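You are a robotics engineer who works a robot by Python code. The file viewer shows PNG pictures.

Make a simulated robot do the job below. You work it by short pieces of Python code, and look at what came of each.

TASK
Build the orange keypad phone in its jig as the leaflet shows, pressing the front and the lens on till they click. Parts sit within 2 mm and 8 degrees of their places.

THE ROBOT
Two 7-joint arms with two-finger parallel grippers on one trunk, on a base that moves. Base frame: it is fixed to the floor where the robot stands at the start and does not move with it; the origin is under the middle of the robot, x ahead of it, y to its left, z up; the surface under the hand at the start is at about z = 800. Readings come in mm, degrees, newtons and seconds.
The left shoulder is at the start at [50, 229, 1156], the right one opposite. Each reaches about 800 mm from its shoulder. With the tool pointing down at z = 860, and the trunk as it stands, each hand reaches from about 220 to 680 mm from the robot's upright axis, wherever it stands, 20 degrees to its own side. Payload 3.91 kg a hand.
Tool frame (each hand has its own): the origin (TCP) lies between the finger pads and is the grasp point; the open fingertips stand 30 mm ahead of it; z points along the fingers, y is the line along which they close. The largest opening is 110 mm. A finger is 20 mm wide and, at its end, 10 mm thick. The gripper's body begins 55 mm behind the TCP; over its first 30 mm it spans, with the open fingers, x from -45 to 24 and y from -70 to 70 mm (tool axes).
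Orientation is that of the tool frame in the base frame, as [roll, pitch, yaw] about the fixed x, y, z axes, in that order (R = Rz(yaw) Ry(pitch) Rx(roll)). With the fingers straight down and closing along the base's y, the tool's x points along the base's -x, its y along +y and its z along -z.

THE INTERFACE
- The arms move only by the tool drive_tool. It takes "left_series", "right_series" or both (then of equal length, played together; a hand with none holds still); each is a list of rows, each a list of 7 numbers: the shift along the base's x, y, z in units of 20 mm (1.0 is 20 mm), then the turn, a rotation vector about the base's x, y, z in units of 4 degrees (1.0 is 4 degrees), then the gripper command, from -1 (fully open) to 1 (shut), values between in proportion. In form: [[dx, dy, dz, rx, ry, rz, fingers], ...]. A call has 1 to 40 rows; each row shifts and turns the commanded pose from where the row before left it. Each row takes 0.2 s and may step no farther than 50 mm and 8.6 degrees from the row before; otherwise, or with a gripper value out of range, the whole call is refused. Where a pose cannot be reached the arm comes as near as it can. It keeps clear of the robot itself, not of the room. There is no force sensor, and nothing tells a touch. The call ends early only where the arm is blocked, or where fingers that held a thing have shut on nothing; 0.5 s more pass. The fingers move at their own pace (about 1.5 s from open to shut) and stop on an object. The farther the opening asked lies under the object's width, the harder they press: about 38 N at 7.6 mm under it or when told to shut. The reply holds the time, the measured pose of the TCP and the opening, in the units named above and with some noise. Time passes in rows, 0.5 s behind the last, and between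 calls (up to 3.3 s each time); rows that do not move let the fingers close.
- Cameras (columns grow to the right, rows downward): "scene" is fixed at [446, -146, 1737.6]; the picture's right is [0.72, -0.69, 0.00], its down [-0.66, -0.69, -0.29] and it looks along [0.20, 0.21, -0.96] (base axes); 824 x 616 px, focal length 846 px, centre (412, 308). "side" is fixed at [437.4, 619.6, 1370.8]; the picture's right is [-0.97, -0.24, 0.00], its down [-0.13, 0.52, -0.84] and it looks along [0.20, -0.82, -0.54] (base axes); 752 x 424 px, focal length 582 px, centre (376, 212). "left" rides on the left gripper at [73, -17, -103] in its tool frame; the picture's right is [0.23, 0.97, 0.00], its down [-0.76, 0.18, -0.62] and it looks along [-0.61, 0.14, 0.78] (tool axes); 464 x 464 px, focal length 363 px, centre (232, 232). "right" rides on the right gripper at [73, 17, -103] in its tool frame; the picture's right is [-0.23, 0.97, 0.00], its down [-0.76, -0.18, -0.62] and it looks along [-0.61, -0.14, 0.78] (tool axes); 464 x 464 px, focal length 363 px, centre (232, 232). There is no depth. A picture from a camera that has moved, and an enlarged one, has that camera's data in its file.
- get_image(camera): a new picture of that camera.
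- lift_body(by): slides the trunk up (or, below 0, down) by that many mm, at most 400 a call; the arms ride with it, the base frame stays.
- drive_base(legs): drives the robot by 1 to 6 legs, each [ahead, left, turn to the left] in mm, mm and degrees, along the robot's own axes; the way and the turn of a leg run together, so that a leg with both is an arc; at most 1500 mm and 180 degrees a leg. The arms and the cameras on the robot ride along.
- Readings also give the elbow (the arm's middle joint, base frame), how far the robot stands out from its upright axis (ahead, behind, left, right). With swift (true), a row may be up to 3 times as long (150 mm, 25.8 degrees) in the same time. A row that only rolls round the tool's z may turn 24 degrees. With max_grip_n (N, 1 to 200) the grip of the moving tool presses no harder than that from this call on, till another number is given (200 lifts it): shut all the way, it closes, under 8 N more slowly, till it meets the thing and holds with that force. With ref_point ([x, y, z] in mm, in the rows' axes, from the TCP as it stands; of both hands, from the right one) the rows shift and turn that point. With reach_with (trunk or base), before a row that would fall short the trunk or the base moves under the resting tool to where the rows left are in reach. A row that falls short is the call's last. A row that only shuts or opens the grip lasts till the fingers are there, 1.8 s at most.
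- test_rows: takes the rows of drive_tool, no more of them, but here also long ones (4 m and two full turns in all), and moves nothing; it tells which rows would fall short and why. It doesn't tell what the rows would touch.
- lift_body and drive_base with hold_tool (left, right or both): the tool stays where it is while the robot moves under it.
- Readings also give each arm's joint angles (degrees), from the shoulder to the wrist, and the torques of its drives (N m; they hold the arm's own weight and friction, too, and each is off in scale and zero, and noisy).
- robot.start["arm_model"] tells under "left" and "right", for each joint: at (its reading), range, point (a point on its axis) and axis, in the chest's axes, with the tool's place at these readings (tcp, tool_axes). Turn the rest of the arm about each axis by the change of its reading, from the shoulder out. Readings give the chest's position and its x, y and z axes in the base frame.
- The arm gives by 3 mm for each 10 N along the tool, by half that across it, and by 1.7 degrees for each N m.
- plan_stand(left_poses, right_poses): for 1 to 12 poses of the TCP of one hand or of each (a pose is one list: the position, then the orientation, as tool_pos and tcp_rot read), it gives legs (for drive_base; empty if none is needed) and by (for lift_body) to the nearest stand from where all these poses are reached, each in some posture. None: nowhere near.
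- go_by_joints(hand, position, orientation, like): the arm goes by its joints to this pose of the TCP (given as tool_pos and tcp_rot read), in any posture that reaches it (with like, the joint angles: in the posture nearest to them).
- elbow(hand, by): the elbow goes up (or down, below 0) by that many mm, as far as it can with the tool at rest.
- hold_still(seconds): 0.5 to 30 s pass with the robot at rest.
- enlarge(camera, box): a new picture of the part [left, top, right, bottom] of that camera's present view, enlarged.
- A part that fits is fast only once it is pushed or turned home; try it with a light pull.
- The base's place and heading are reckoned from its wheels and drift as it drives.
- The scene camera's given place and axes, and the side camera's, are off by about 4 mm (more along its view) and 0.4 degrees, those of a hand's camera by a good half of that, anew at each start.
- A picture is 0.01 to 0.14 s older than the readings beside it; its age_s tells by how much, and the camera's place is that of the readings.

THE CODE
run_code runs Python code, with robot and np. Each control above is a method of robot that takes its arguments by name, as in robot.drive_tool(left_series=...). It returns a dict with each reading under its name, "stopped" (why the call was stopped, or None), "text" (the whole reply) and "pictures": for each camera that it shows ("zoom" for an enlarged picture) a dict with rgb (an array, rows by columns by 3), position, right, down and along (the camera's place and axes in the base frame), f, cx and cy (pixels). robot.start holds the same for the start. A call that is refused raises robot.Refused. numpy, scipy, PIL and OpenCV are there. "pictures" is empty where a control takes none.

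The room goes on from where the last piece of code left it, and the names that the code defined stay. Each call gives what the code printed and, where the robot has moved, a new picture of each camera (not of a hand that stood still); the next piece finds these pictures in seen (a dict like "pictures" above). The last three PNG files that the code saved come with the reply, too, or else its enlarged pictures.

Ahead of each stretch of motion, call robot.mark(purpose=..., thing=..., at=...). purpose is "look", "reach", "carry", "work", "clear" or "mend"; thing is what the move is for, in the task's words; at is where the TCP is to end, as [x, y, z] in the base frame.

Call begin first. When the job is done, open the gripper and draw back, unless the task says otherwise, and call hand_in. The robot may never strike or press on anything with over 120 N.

Request:
begin()

```text
The code runs in /workdir/runs/start0.
t: 0.0
left_tool_pos: [394.7, 131.3, 1068.5]
left_tcp_rot: [180.0, 0.0, -179.9]
left_width: 109.8
left_joint angles: [107.7, 39.9, -91.4, 112.4, -73.7, 94.0, -107.0]
left_joint torques: [12.6, -1.01, 6.0, -1.05, -0.01, -0.01, -0.04]
left_elbow: [289.2, 412.0, 1231.3]
right_tool_pos: [359.9, -207.7, 1146.6]
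right_tcp_rot: [180.0, 0.0, 179.9]
right_width: 110.2
right_joint angles: [100.5, 50.3, -66.2, 115.2, -68.7, 115.2, -108.8]
right_joint torques: [10.71, -1.26, 5.68, -1.01, -0.15, 0.11, 0.12]
right_elbow: [255.9, -457.8, 1202.1]
trunk travel left (down, up): [-376.0, 127.0]
robot x, y, heading: [4.3, 2.1, 0.3]
stands out: [440.0, 295.0, 471.0, 524.0]
chest position: [-0.7, -0.8, 1155.8]
chest axes: [[1.0, 0.0, 0.0], [0.0, 1.0, 0.0], [0.0, 0.0, 1.0]]
at 0 s; pictures: scene, right, left, side
```

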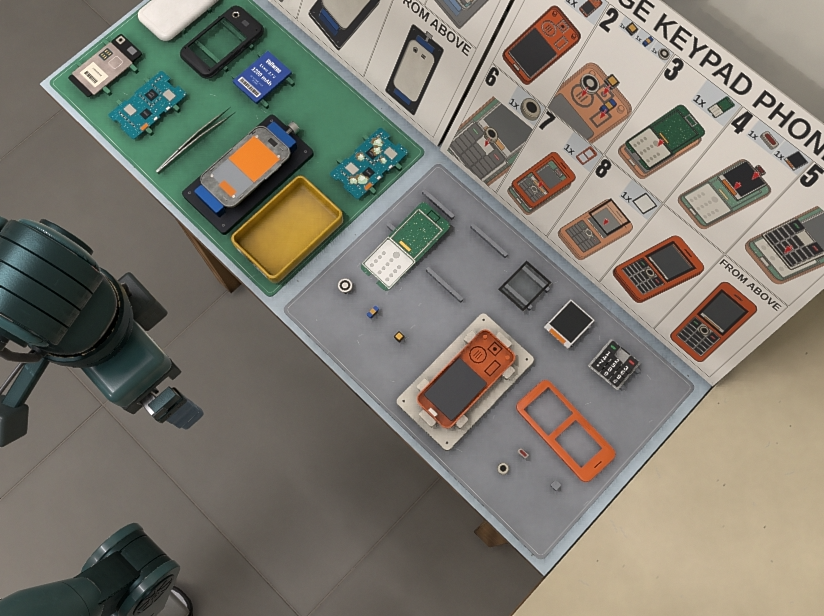

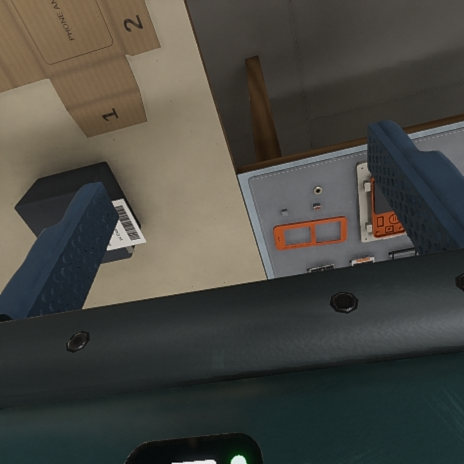

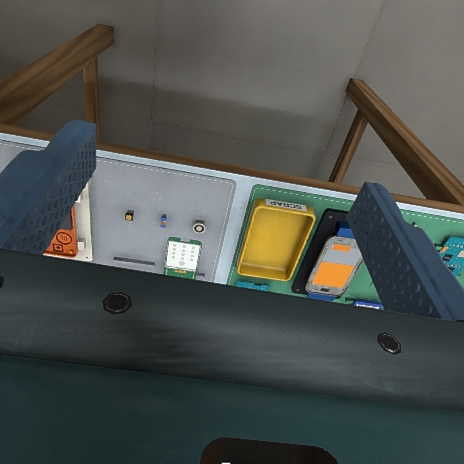

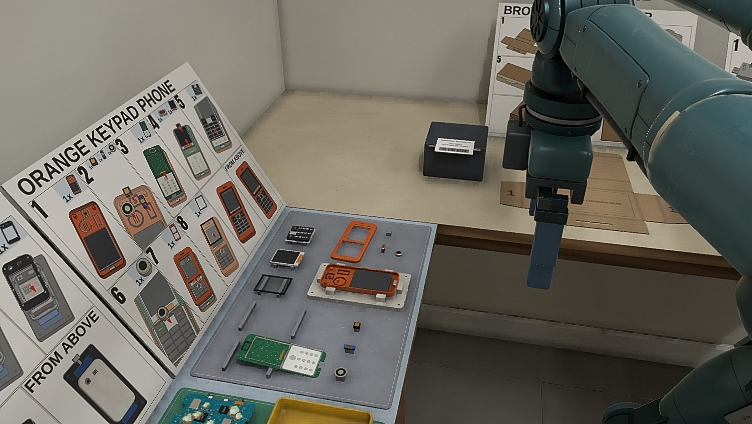

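```python
from PIL import Image
import cv2
def save(p,name):
    Image.fromarray(np.asarray(p['rgb']).astype(np.uint8)).save(name)
def zoom(cam,box,name=None):
    r=robot.enlarge(camera=cam,box=box)
    p=r['pictures']['zoom']
    if name: save(p,name)
    return p
z=zoom('scene',[490,0,690,150],'a.png'); print(z['rgb'].shape,{k:v for k,v in z.items() if k!='rgb'})
zoom('scene',[610,70,824,260],'b.png')
zoom('scene',[440,70,660,270],'c.png')
print(robot.start.keys())
print(robot.start['arm_model'])
```

```text
(616, 824, 3) {'position': array([ 446. , -146. , 1737.6]), 'right': array([ 0.7211, -0.6928,  0.    ]), 'down': array([-0.663 , -0.6901, -0.29  ]), 'along': array([ 0.2009,  0.2091, -0.957 ]), 'f': 3475.2, 'cx': -319.0, 'cy': 1264.9, 'age_s': 0.102}
dict_keys(['stopped', 'text', 't', 'left_tool_pos', 'left_tcp_rot', 'left_width', 'left_joint angles', 'left_joint torques', 'left_elbow', 'right_tool_pos', 'right_tcp_rot', 'right_width', 'right_joint angles', 'right_joint torques', 'right_elbow', 'trunk travel left (down, up)', 'robot x, y, heading', 'stands out', 'chest position', 'chest axes', 'pictures', 'arm_model'])
{'left': {'at': [107.68, 39.9, -91.36, 112.38, -73.66, 94.03, -107.0], 'range': [[-66.0, 170.0], [-23.0, 147.0], [-147.0, 147.0], [2.0, 144.0], [-164.0, 164.0], [-115.0, 115.0], [-172.0, 172.0]], 'point': [[50.0, 164.6, 0.0], [50.0, 229.0, 0.0], [118.0, 288.7, 21.7], [289.0, 412.5, 75.7], [335.3, 327.0, 88.1], [395.1, 132.5, 102.5], [395.2, 132.5, 47.5]], 'axis': [[0.0, -1.0, 0.0], [-0.3038, 0.0, 0.9527], [-0.7309, -0.6414, -0.2331], [0.2892, 0.0181, -0.9571], [-0.2932, 0.9535, -0.0705], [0.9558, 0.2939, 0.0004], [-0.0004, 0.0, 1.0]], 'slides': [False, False, False, False, False, False, False], 'tcp': [395.2, 132.5, -87.5], 'tool_axes': [[-1.0, -0.0016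, -0.0004], [-0.0016, 1.0, 0.0], [0.0004, 0.0, -1.0]]}, 'right': {'at': [100.51, 50.28, -66.17, 115.24, -68.65, 115.16, -108.78], 'range': [[-66.0, 170.0], [-23.0, 147.0], [-147.0, 147.0], [2.0, 144.0], [-164.0, 164.0], [-115.0, 115.0], [-172.0, 172.0]], 'point': [[50.0, -164.6, 0.0], [50.0, -229.0, 0.0], [108.4, -300.5, 10.8], [257.1, -455.8, 46.6], [301.7, -382.4, 94.1], [361.1, -207.7, 180.9], [361.2, -207.6, 125.9]], 'axis': [[0.0, -1.0, 0.0], [0.1824, 0.0, -0.9832], [0.6283, -0.7692, 0.1166], [-0.4724, -0.2582, 0.8427], [0.2912, 0.8567, 0.4257], [-0.9468, 0.3219, -0.0002], [0.0003, 0.0004, -1.0]], 'slides': [False, False, False, False, False, False, False], 'tcp': [361.2, -207.6, -9.1], 'tool_axes': [[-1.0, 0.0, -0.0003], [0.0, 1.0, 0.0004], [0.0003, 0.0004, -1.0]]}}
at 0 s; pictures: a.png, b.png, c.png
```

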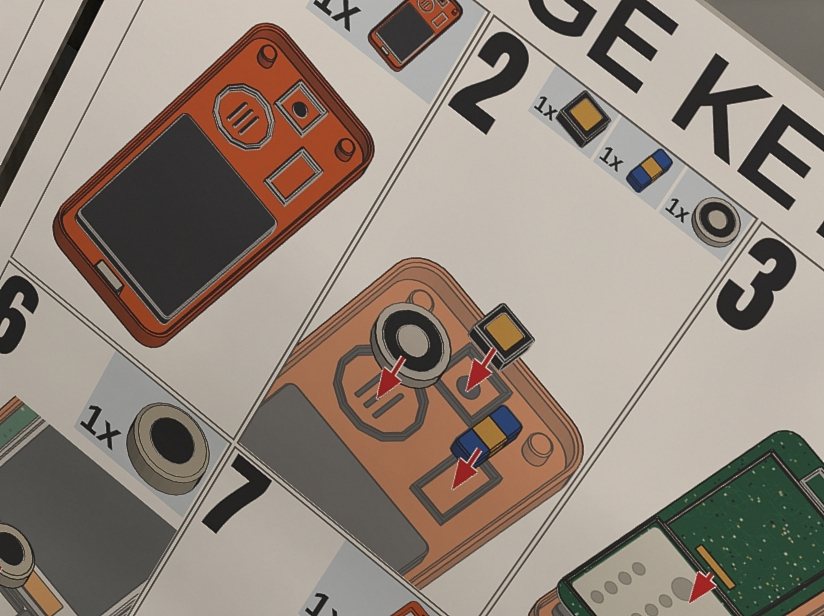

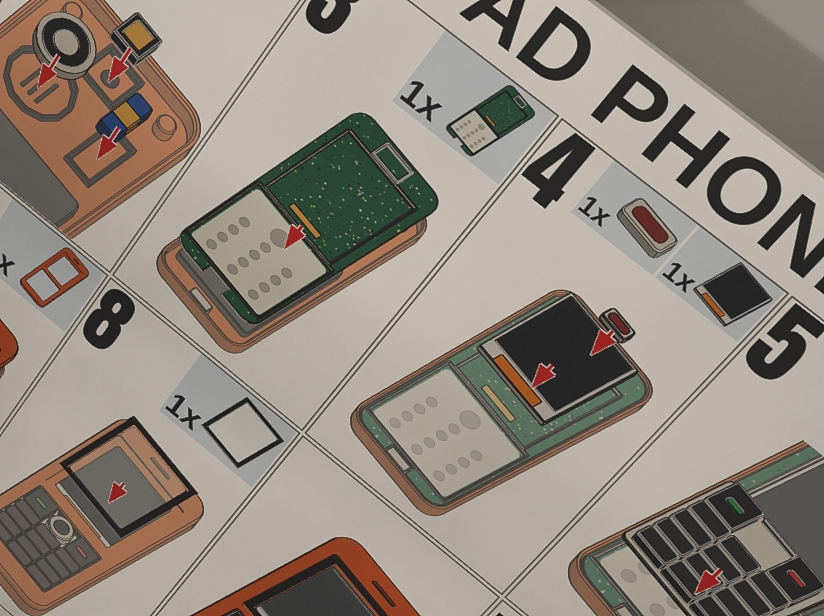

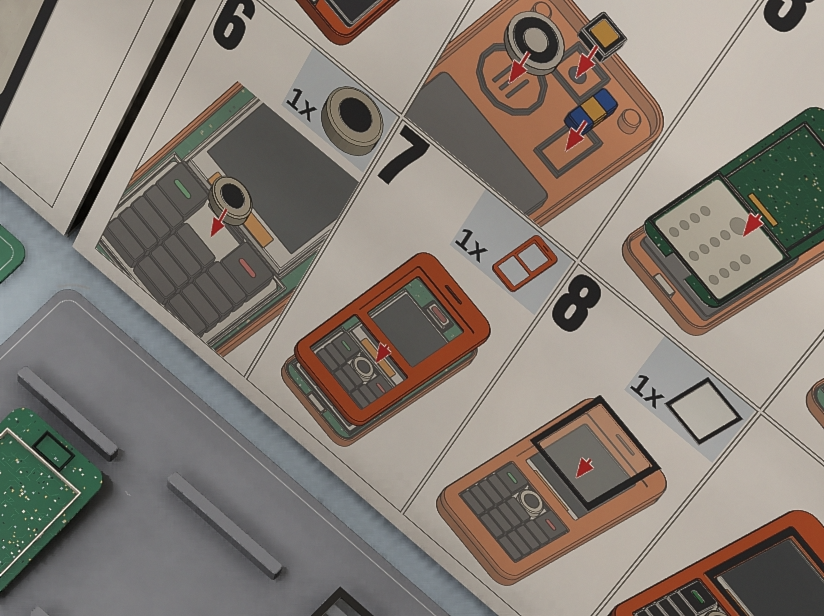

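```python
zoom('scene',[600,210,824,380],'a.png')
zoom('side',[0,60,300,380],'b.png')
zoom('side',[130,80,290,230],'c.png')
```

```text
at 0 s; pictures: a.png, b.png, c.png
```

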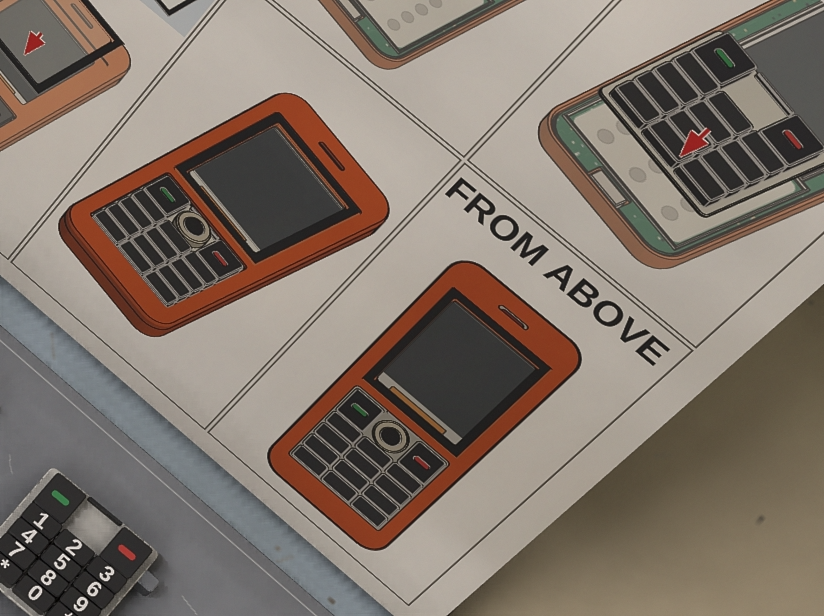

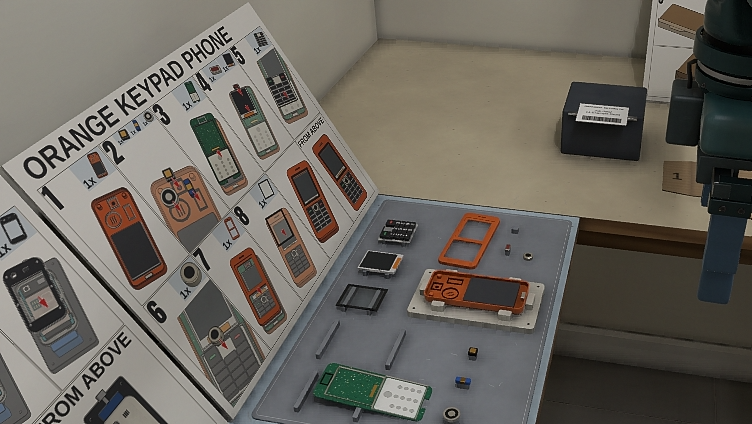

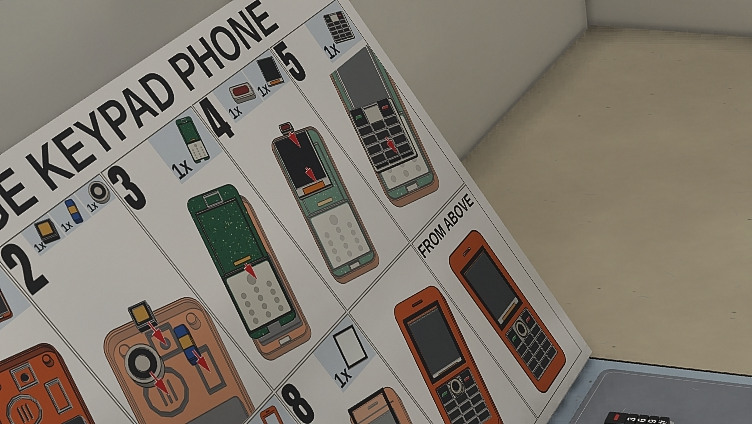

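```python
zoom('scene',[320,180,520,360],'a.png')
zoom('scene',[385,305,545,455],'b.png')
zoom('scene',[485,250,655,400],'c.png')
```

```text
at 0 s; pictures: a.png, b.png, c.png
```

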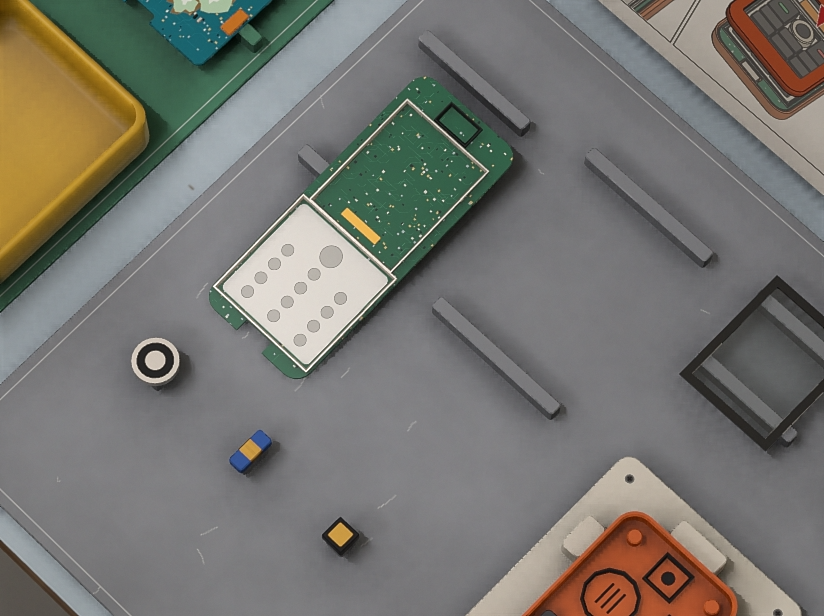

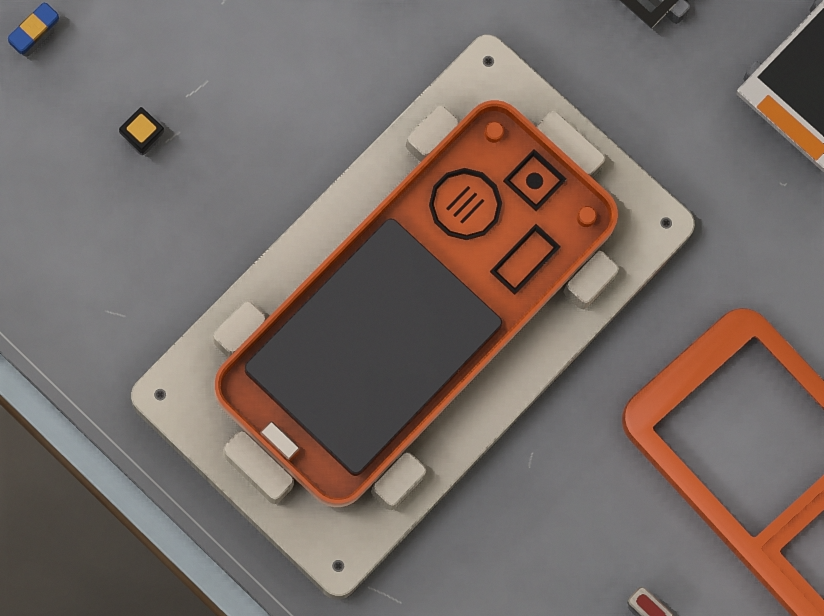

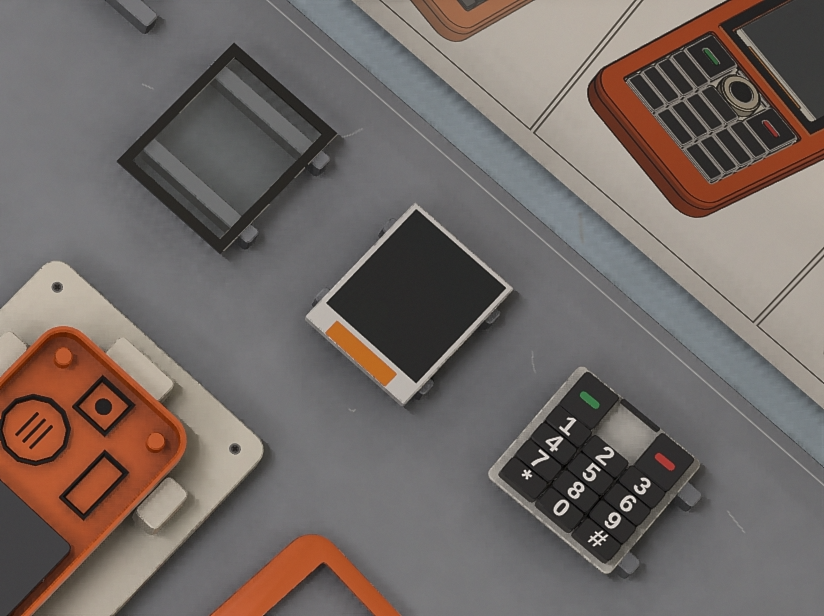

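```python
zoom('scene',[480,370,640,505],'a.png')
zoom('side',[240,210,420,320],'b.png')
zoom('side',[210,290,390,400],'c.png')
```

```text
at 0 s; pictures: a.png, b.png, c.png
```

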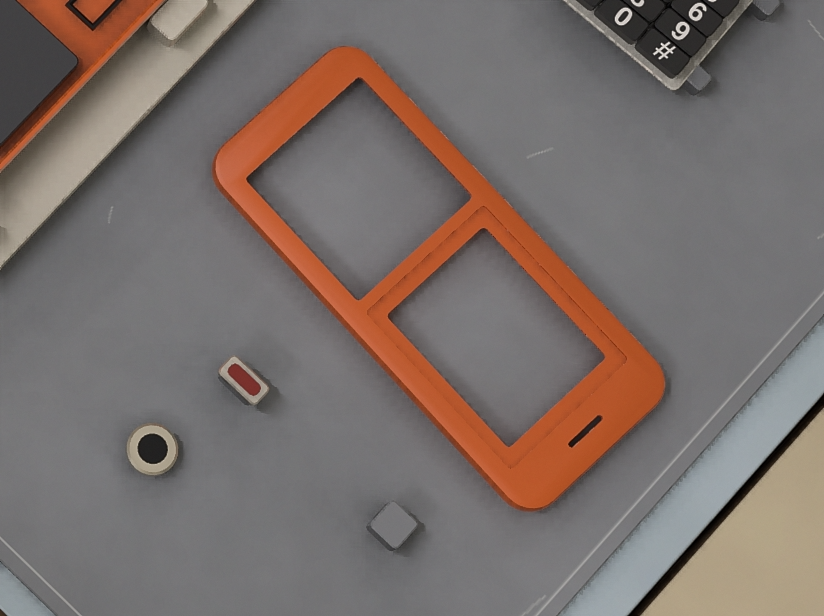

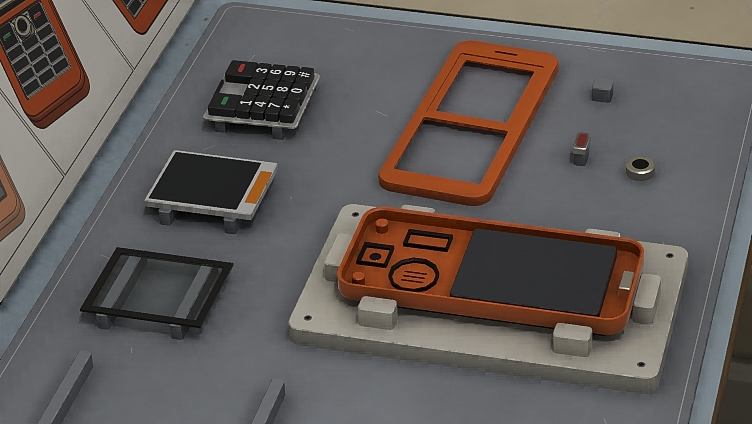

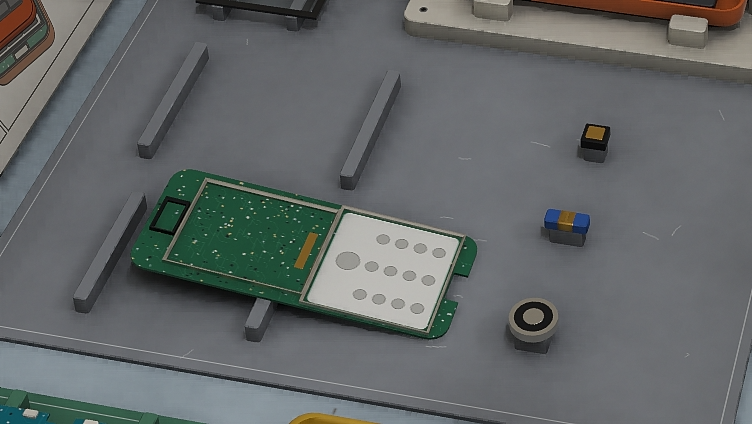

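```python
import pickle, os
from scipy.spatial.transform import Rotation as Rot
from scipy.optimize import least_squares
np.set_printoptions(precision=2,suppress=True,linewidth=160)
def mosaic(cam,box,S=6,n=1):
    base=robot.get_image(camera=cam)['pictures'][cam]
    H,W=base['rgb'].shape[:2]
    l,t,r,b=box
    tw,th=W//S,H//S
    out=np.zeros(((b-t)*S,(r-l)*S,3),np.float32); wt=np.zeros(out.shape[:2],np.float32)
    f=base['f']*S; cx=(base['cx']-l)*S; cy=(base['cy']-t)*S
    xs=np.unique(np.round(np.linspace(l,max(l,r-tw),int(np.ceil((r-l-tw)/(tw-6)))+1)).astype(int)) if r-l>tw else [l]
    ys=np.unique(np.round(np.linspace(t,max(t,b-th),int(np.ceil((b-t-th)/(th-6)))+1)).astype(int)) if b-t>th else [t]
    for y in ys:
        for x in xs:
            for k in range(n):
                p=zoom(cam,[int(x),int(y),int(x+tw),int(y+th)])
                s=f/p['f']
                M=np.array([[s,0,cx-s*p['cx']+0.5*s-0.5],[0,s,cy-s*p['cy']+0.5*s-0.5]])
                im=cv2.warpAffine(p['rgb'].astype(np.float32),M,out.shape[1::-1],flags=cv2.INTER_LINEAR)
                w=cv2.warpAffine(np.ones(p['rgb'].shape[:2],np.float32),M,out.shape[1::-1],flags=cv2.INTER_LINEAR)
                out+=im; wt+=w
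    out/=np.maximum(wt,1e-6)[...,None]
    return dict(rgb=np.clip(out,0,255).astype(np.uint8),position=np.array(base['position']),right=np.array(base['right']),down=np.array(base['down']),along=np.array(base['along']),f=f,cx=cx,cy=cy,cam=cam)
for c in ['scene','side','left','right']:
    print({k:v for k,v in robot.start['pictures'][c].items() if k!='rgb'})
p=zoom('scene',[400,300,537,402]); print({k:v for k,v in p.items() if k!='rgb'},p['rgb'].shape)
SC0=mosaic('scene',[270,140,730,590])
SD0=mosaic('side',[180,195,445,420])
save(SC0,'sc0.png'); save(SD0,'sd0.png')
print(SC0['rgb'].shape,SD0['rgb'].shape)
```

```text
{'position': array([ 446. , -146. , 1737.6]), 'right': array([ 0.72, -0.69,  0.  ]), 'down': array([-0.66, -0.69, -0.29]), 'along': array([ 0.2 ,  0.21, -0.96]), 'f': 846.2, 'cx': 412.0, 'cy': 308.0, 'age_s': 0.102}
{'position': array([ 437.4,  619.6, 1370.8]), 'right': array([-0.97, -0.24,  0.  ]), 'down': array([-0.13,  0.52, -0.84]), 'along': array([ 0.2 , -0.82, -0.54]), 'f': 582.5, 'cx': 376.0, 'cy': 212.0, 'age_s': 0.07}
{'position': array([ 321.4,  116.6, 1170.8]), 'right': array([-0.23,  0.97,  0.  ]), 'down': array([0.76, 0.18, 0.62]), 'along': array([ 0.61,  0.14, -0.78]), 'f': 363.1, 'cx': 232.0, 'cy': 232.0, 'age_s': 0.039}
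{'position': array([ 288.6, -191.2, 1250.5]), 'right': array([0.23, 0.97, 0.  ]), 'down': array([ 0.76, -0.18,  0.62]), 'along': array([ 0.61, -0.14, -0.78]), 'f': 363.1, 'cx': 232.0, 'cy': 232.0, 'age_s': 0.039}
{'position': array([ 446. , -146. , 1737.6]), 'right': array([ 0.72, -0.69,  0.  ]), 'down': array([-0.66, -0.69, -0.29]), 'along': array([ 0.2 ,  0.21, -0.96]), 'f': 5089.7, 'cx': 72.2, 'cy': 49.4, 'age_s': 0.102} (616, 824, 3)
(2700, 2760, 3) (1350, 1590, 3)
at 0 s; pictures: sd0.png
```

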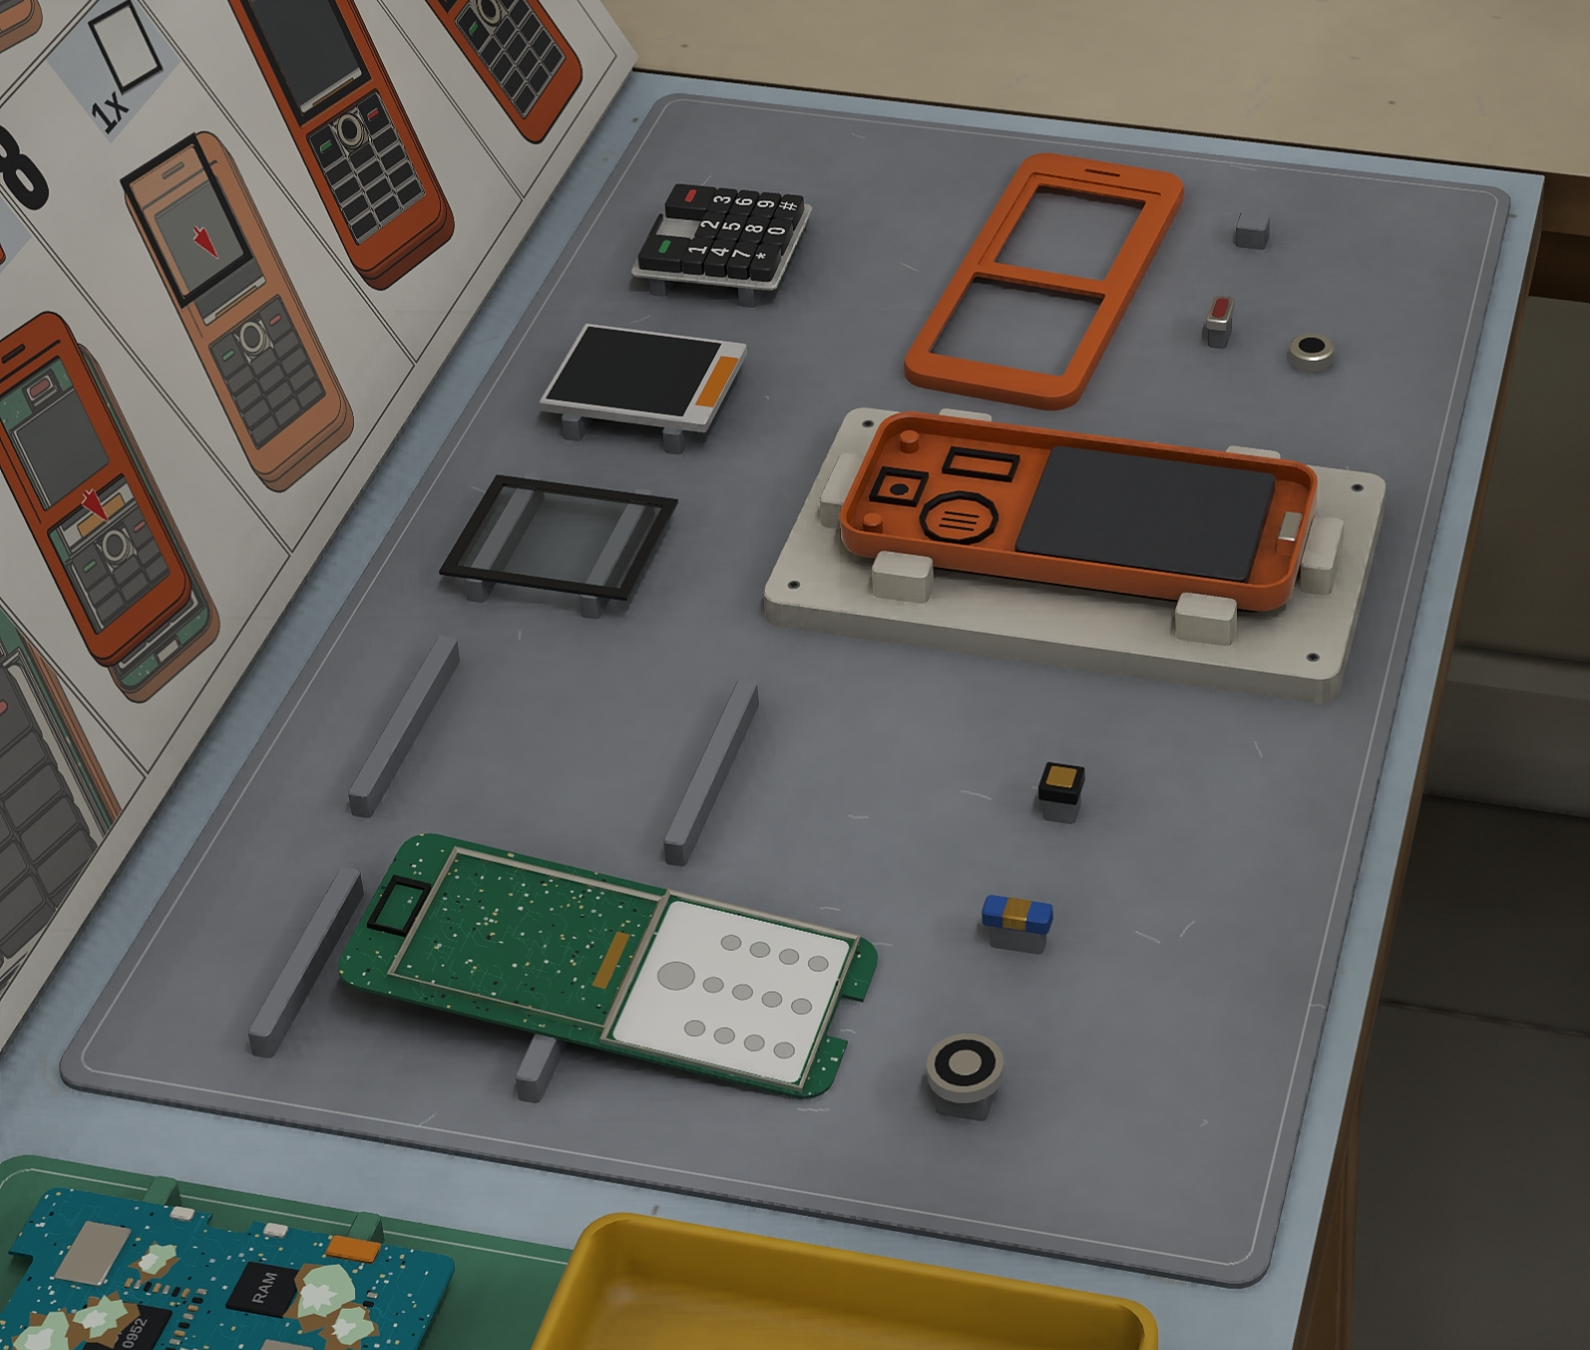

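```python
from PIL import ImageDraw
def crop(p,box,name,s=1,grid=50,pts=None):
    l,t,r,b=[int(v) for v in box]
    im=Image.fromarray(p['rgb'].astype(np.uint8)).crop((l,t,r,b)).resize((int((r-l)*s),int((b-t)*s)),Image.BICUBIC)
    d=ImageDraw.Draw(im)
    if grid:
        for x in range((l//grid+1)*grid,r,grid):
            d.line([( (x-l)*s,0),((x-l)*s,8)],fill=(255,255,0)); d.text(((x-l)*s+2,8),str(x),fill=(255,255,0))
        for y in range((t//grid+1)*grid,b,grid):
            d.line([(0,(y-t)*s),(8,(y-t)*s)],fill=(255,255,0)); d.text((10,(y-t)*s-5),str(y),fill=(255,255,0))
    if pts is not None:
        for q in pts:
            x,y=(q[0]-l)*s,(q[1]-t)*s
            d.line([(x-4,y),(x+4,y)],fill=(0,255,255)); d.line([(x,y-4),(x,y+4)],fill=(0,255,255))
    if name: im.save(name)
    return im
LH0=mosaic('left',[0,110,280,300])
RH0=mosaic('right',[225,110,464,290])
crop(SC0,[0,0,1500,1400],'a.png',grid=100)
save(LH0,'b.png'); save(RH0,'c.png')
```

```text
at 0 s; pictures: a.png, b.png, c.png
```

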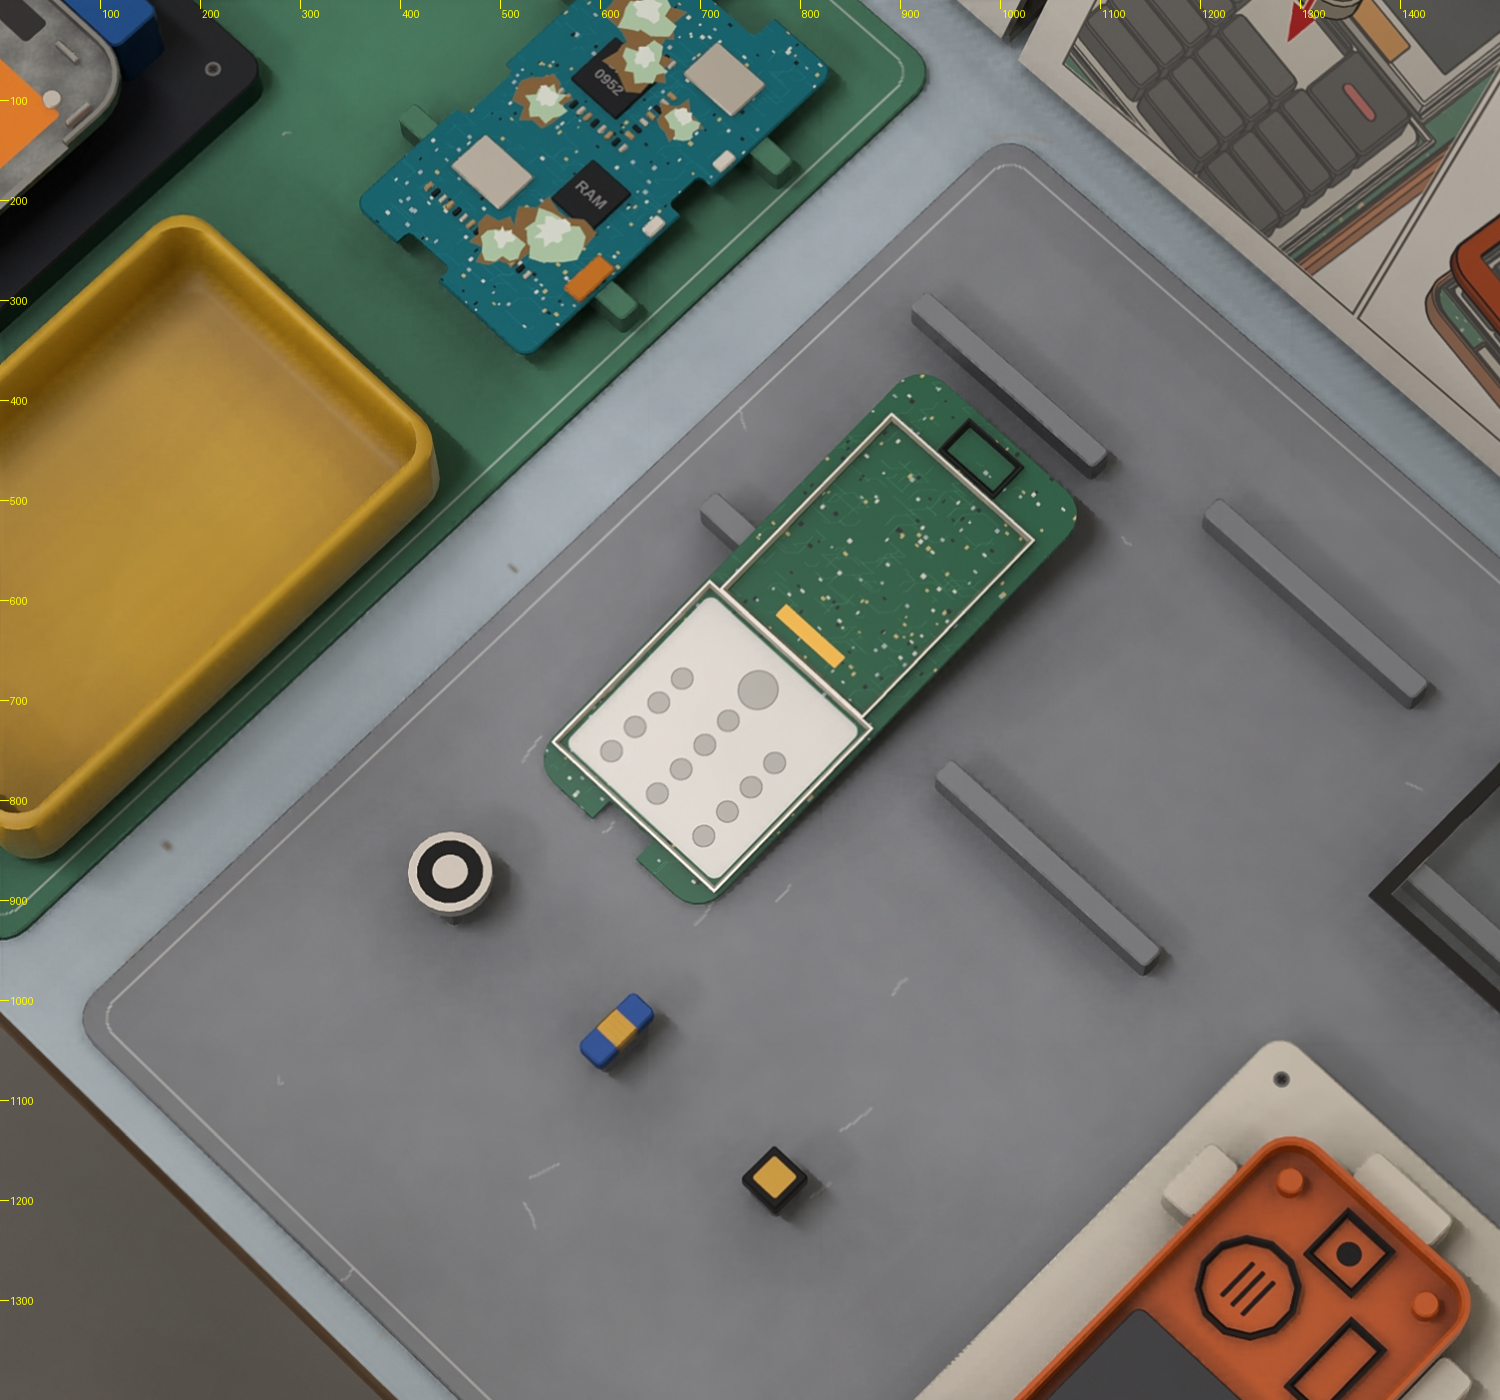

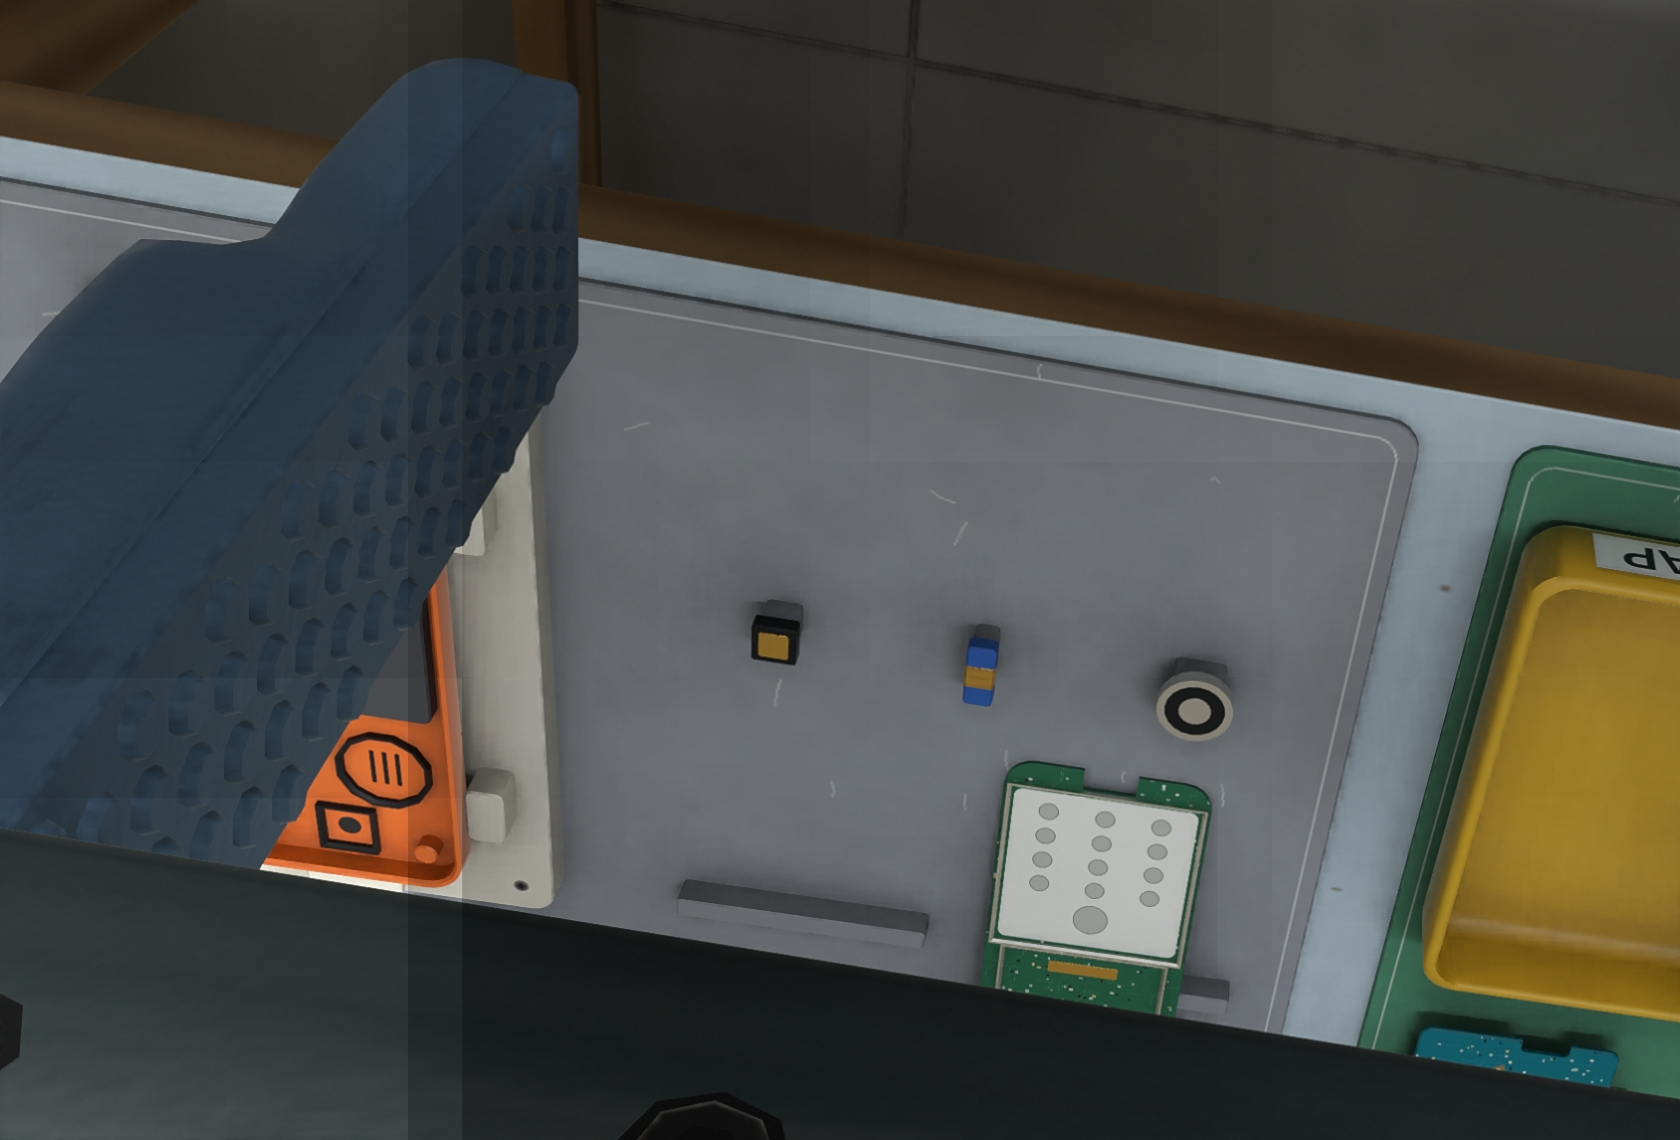

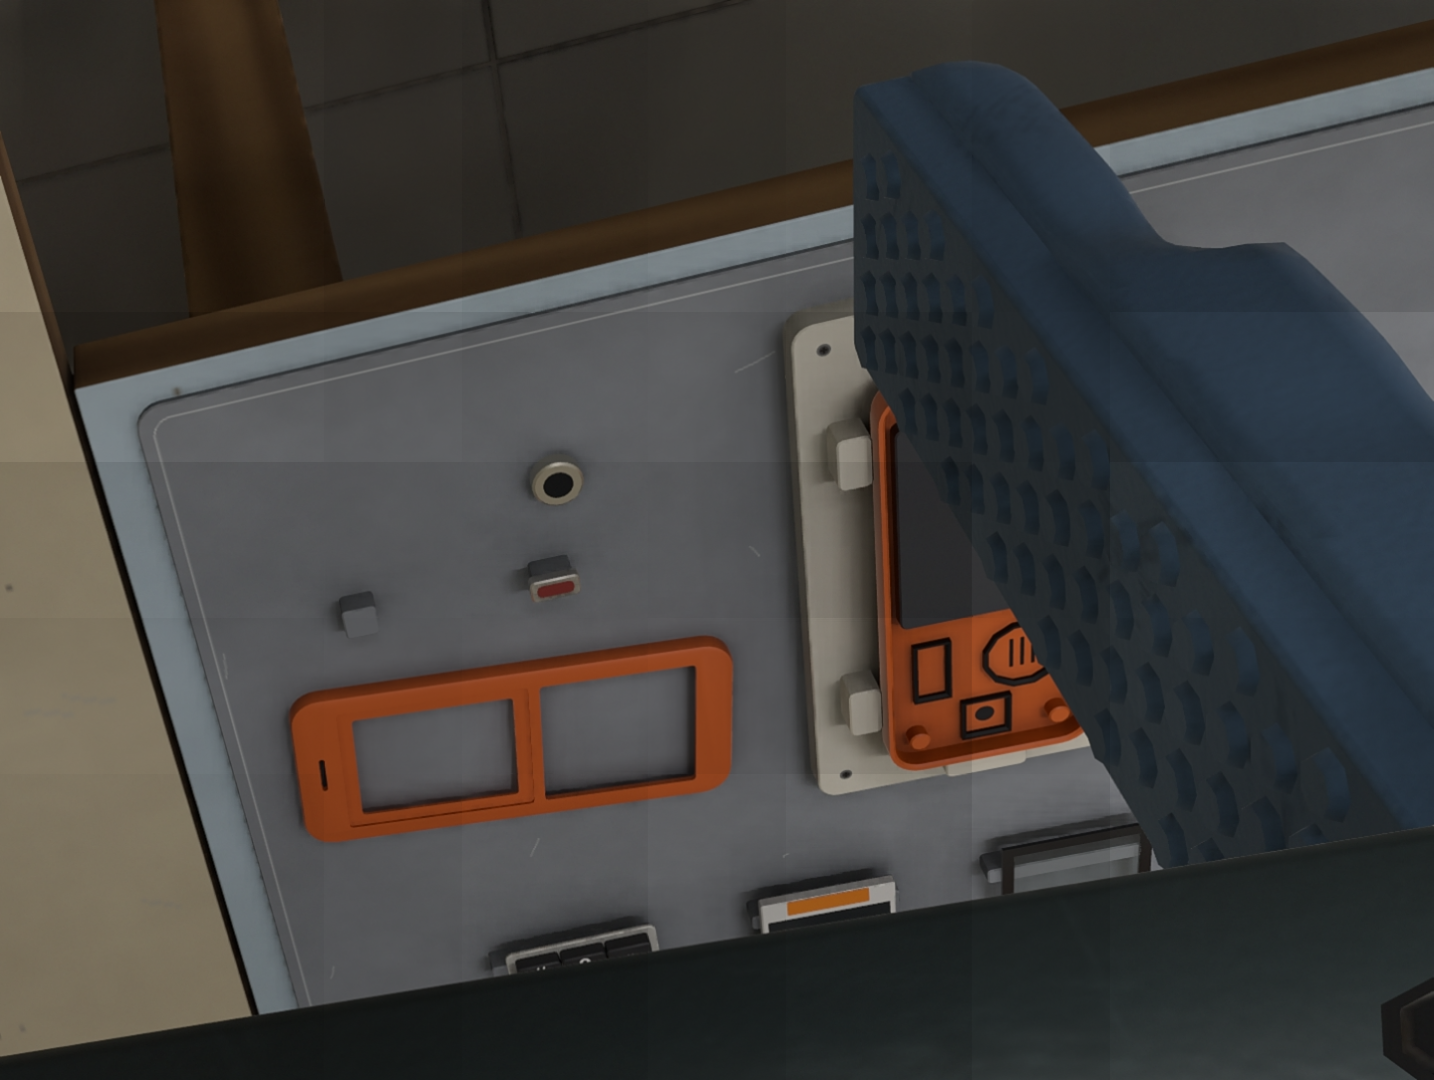

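```python
crop(SC0,[700,700,2300,2200],'a.png',grid=100)
```

```text
at 0 s; pictures: a.png
```

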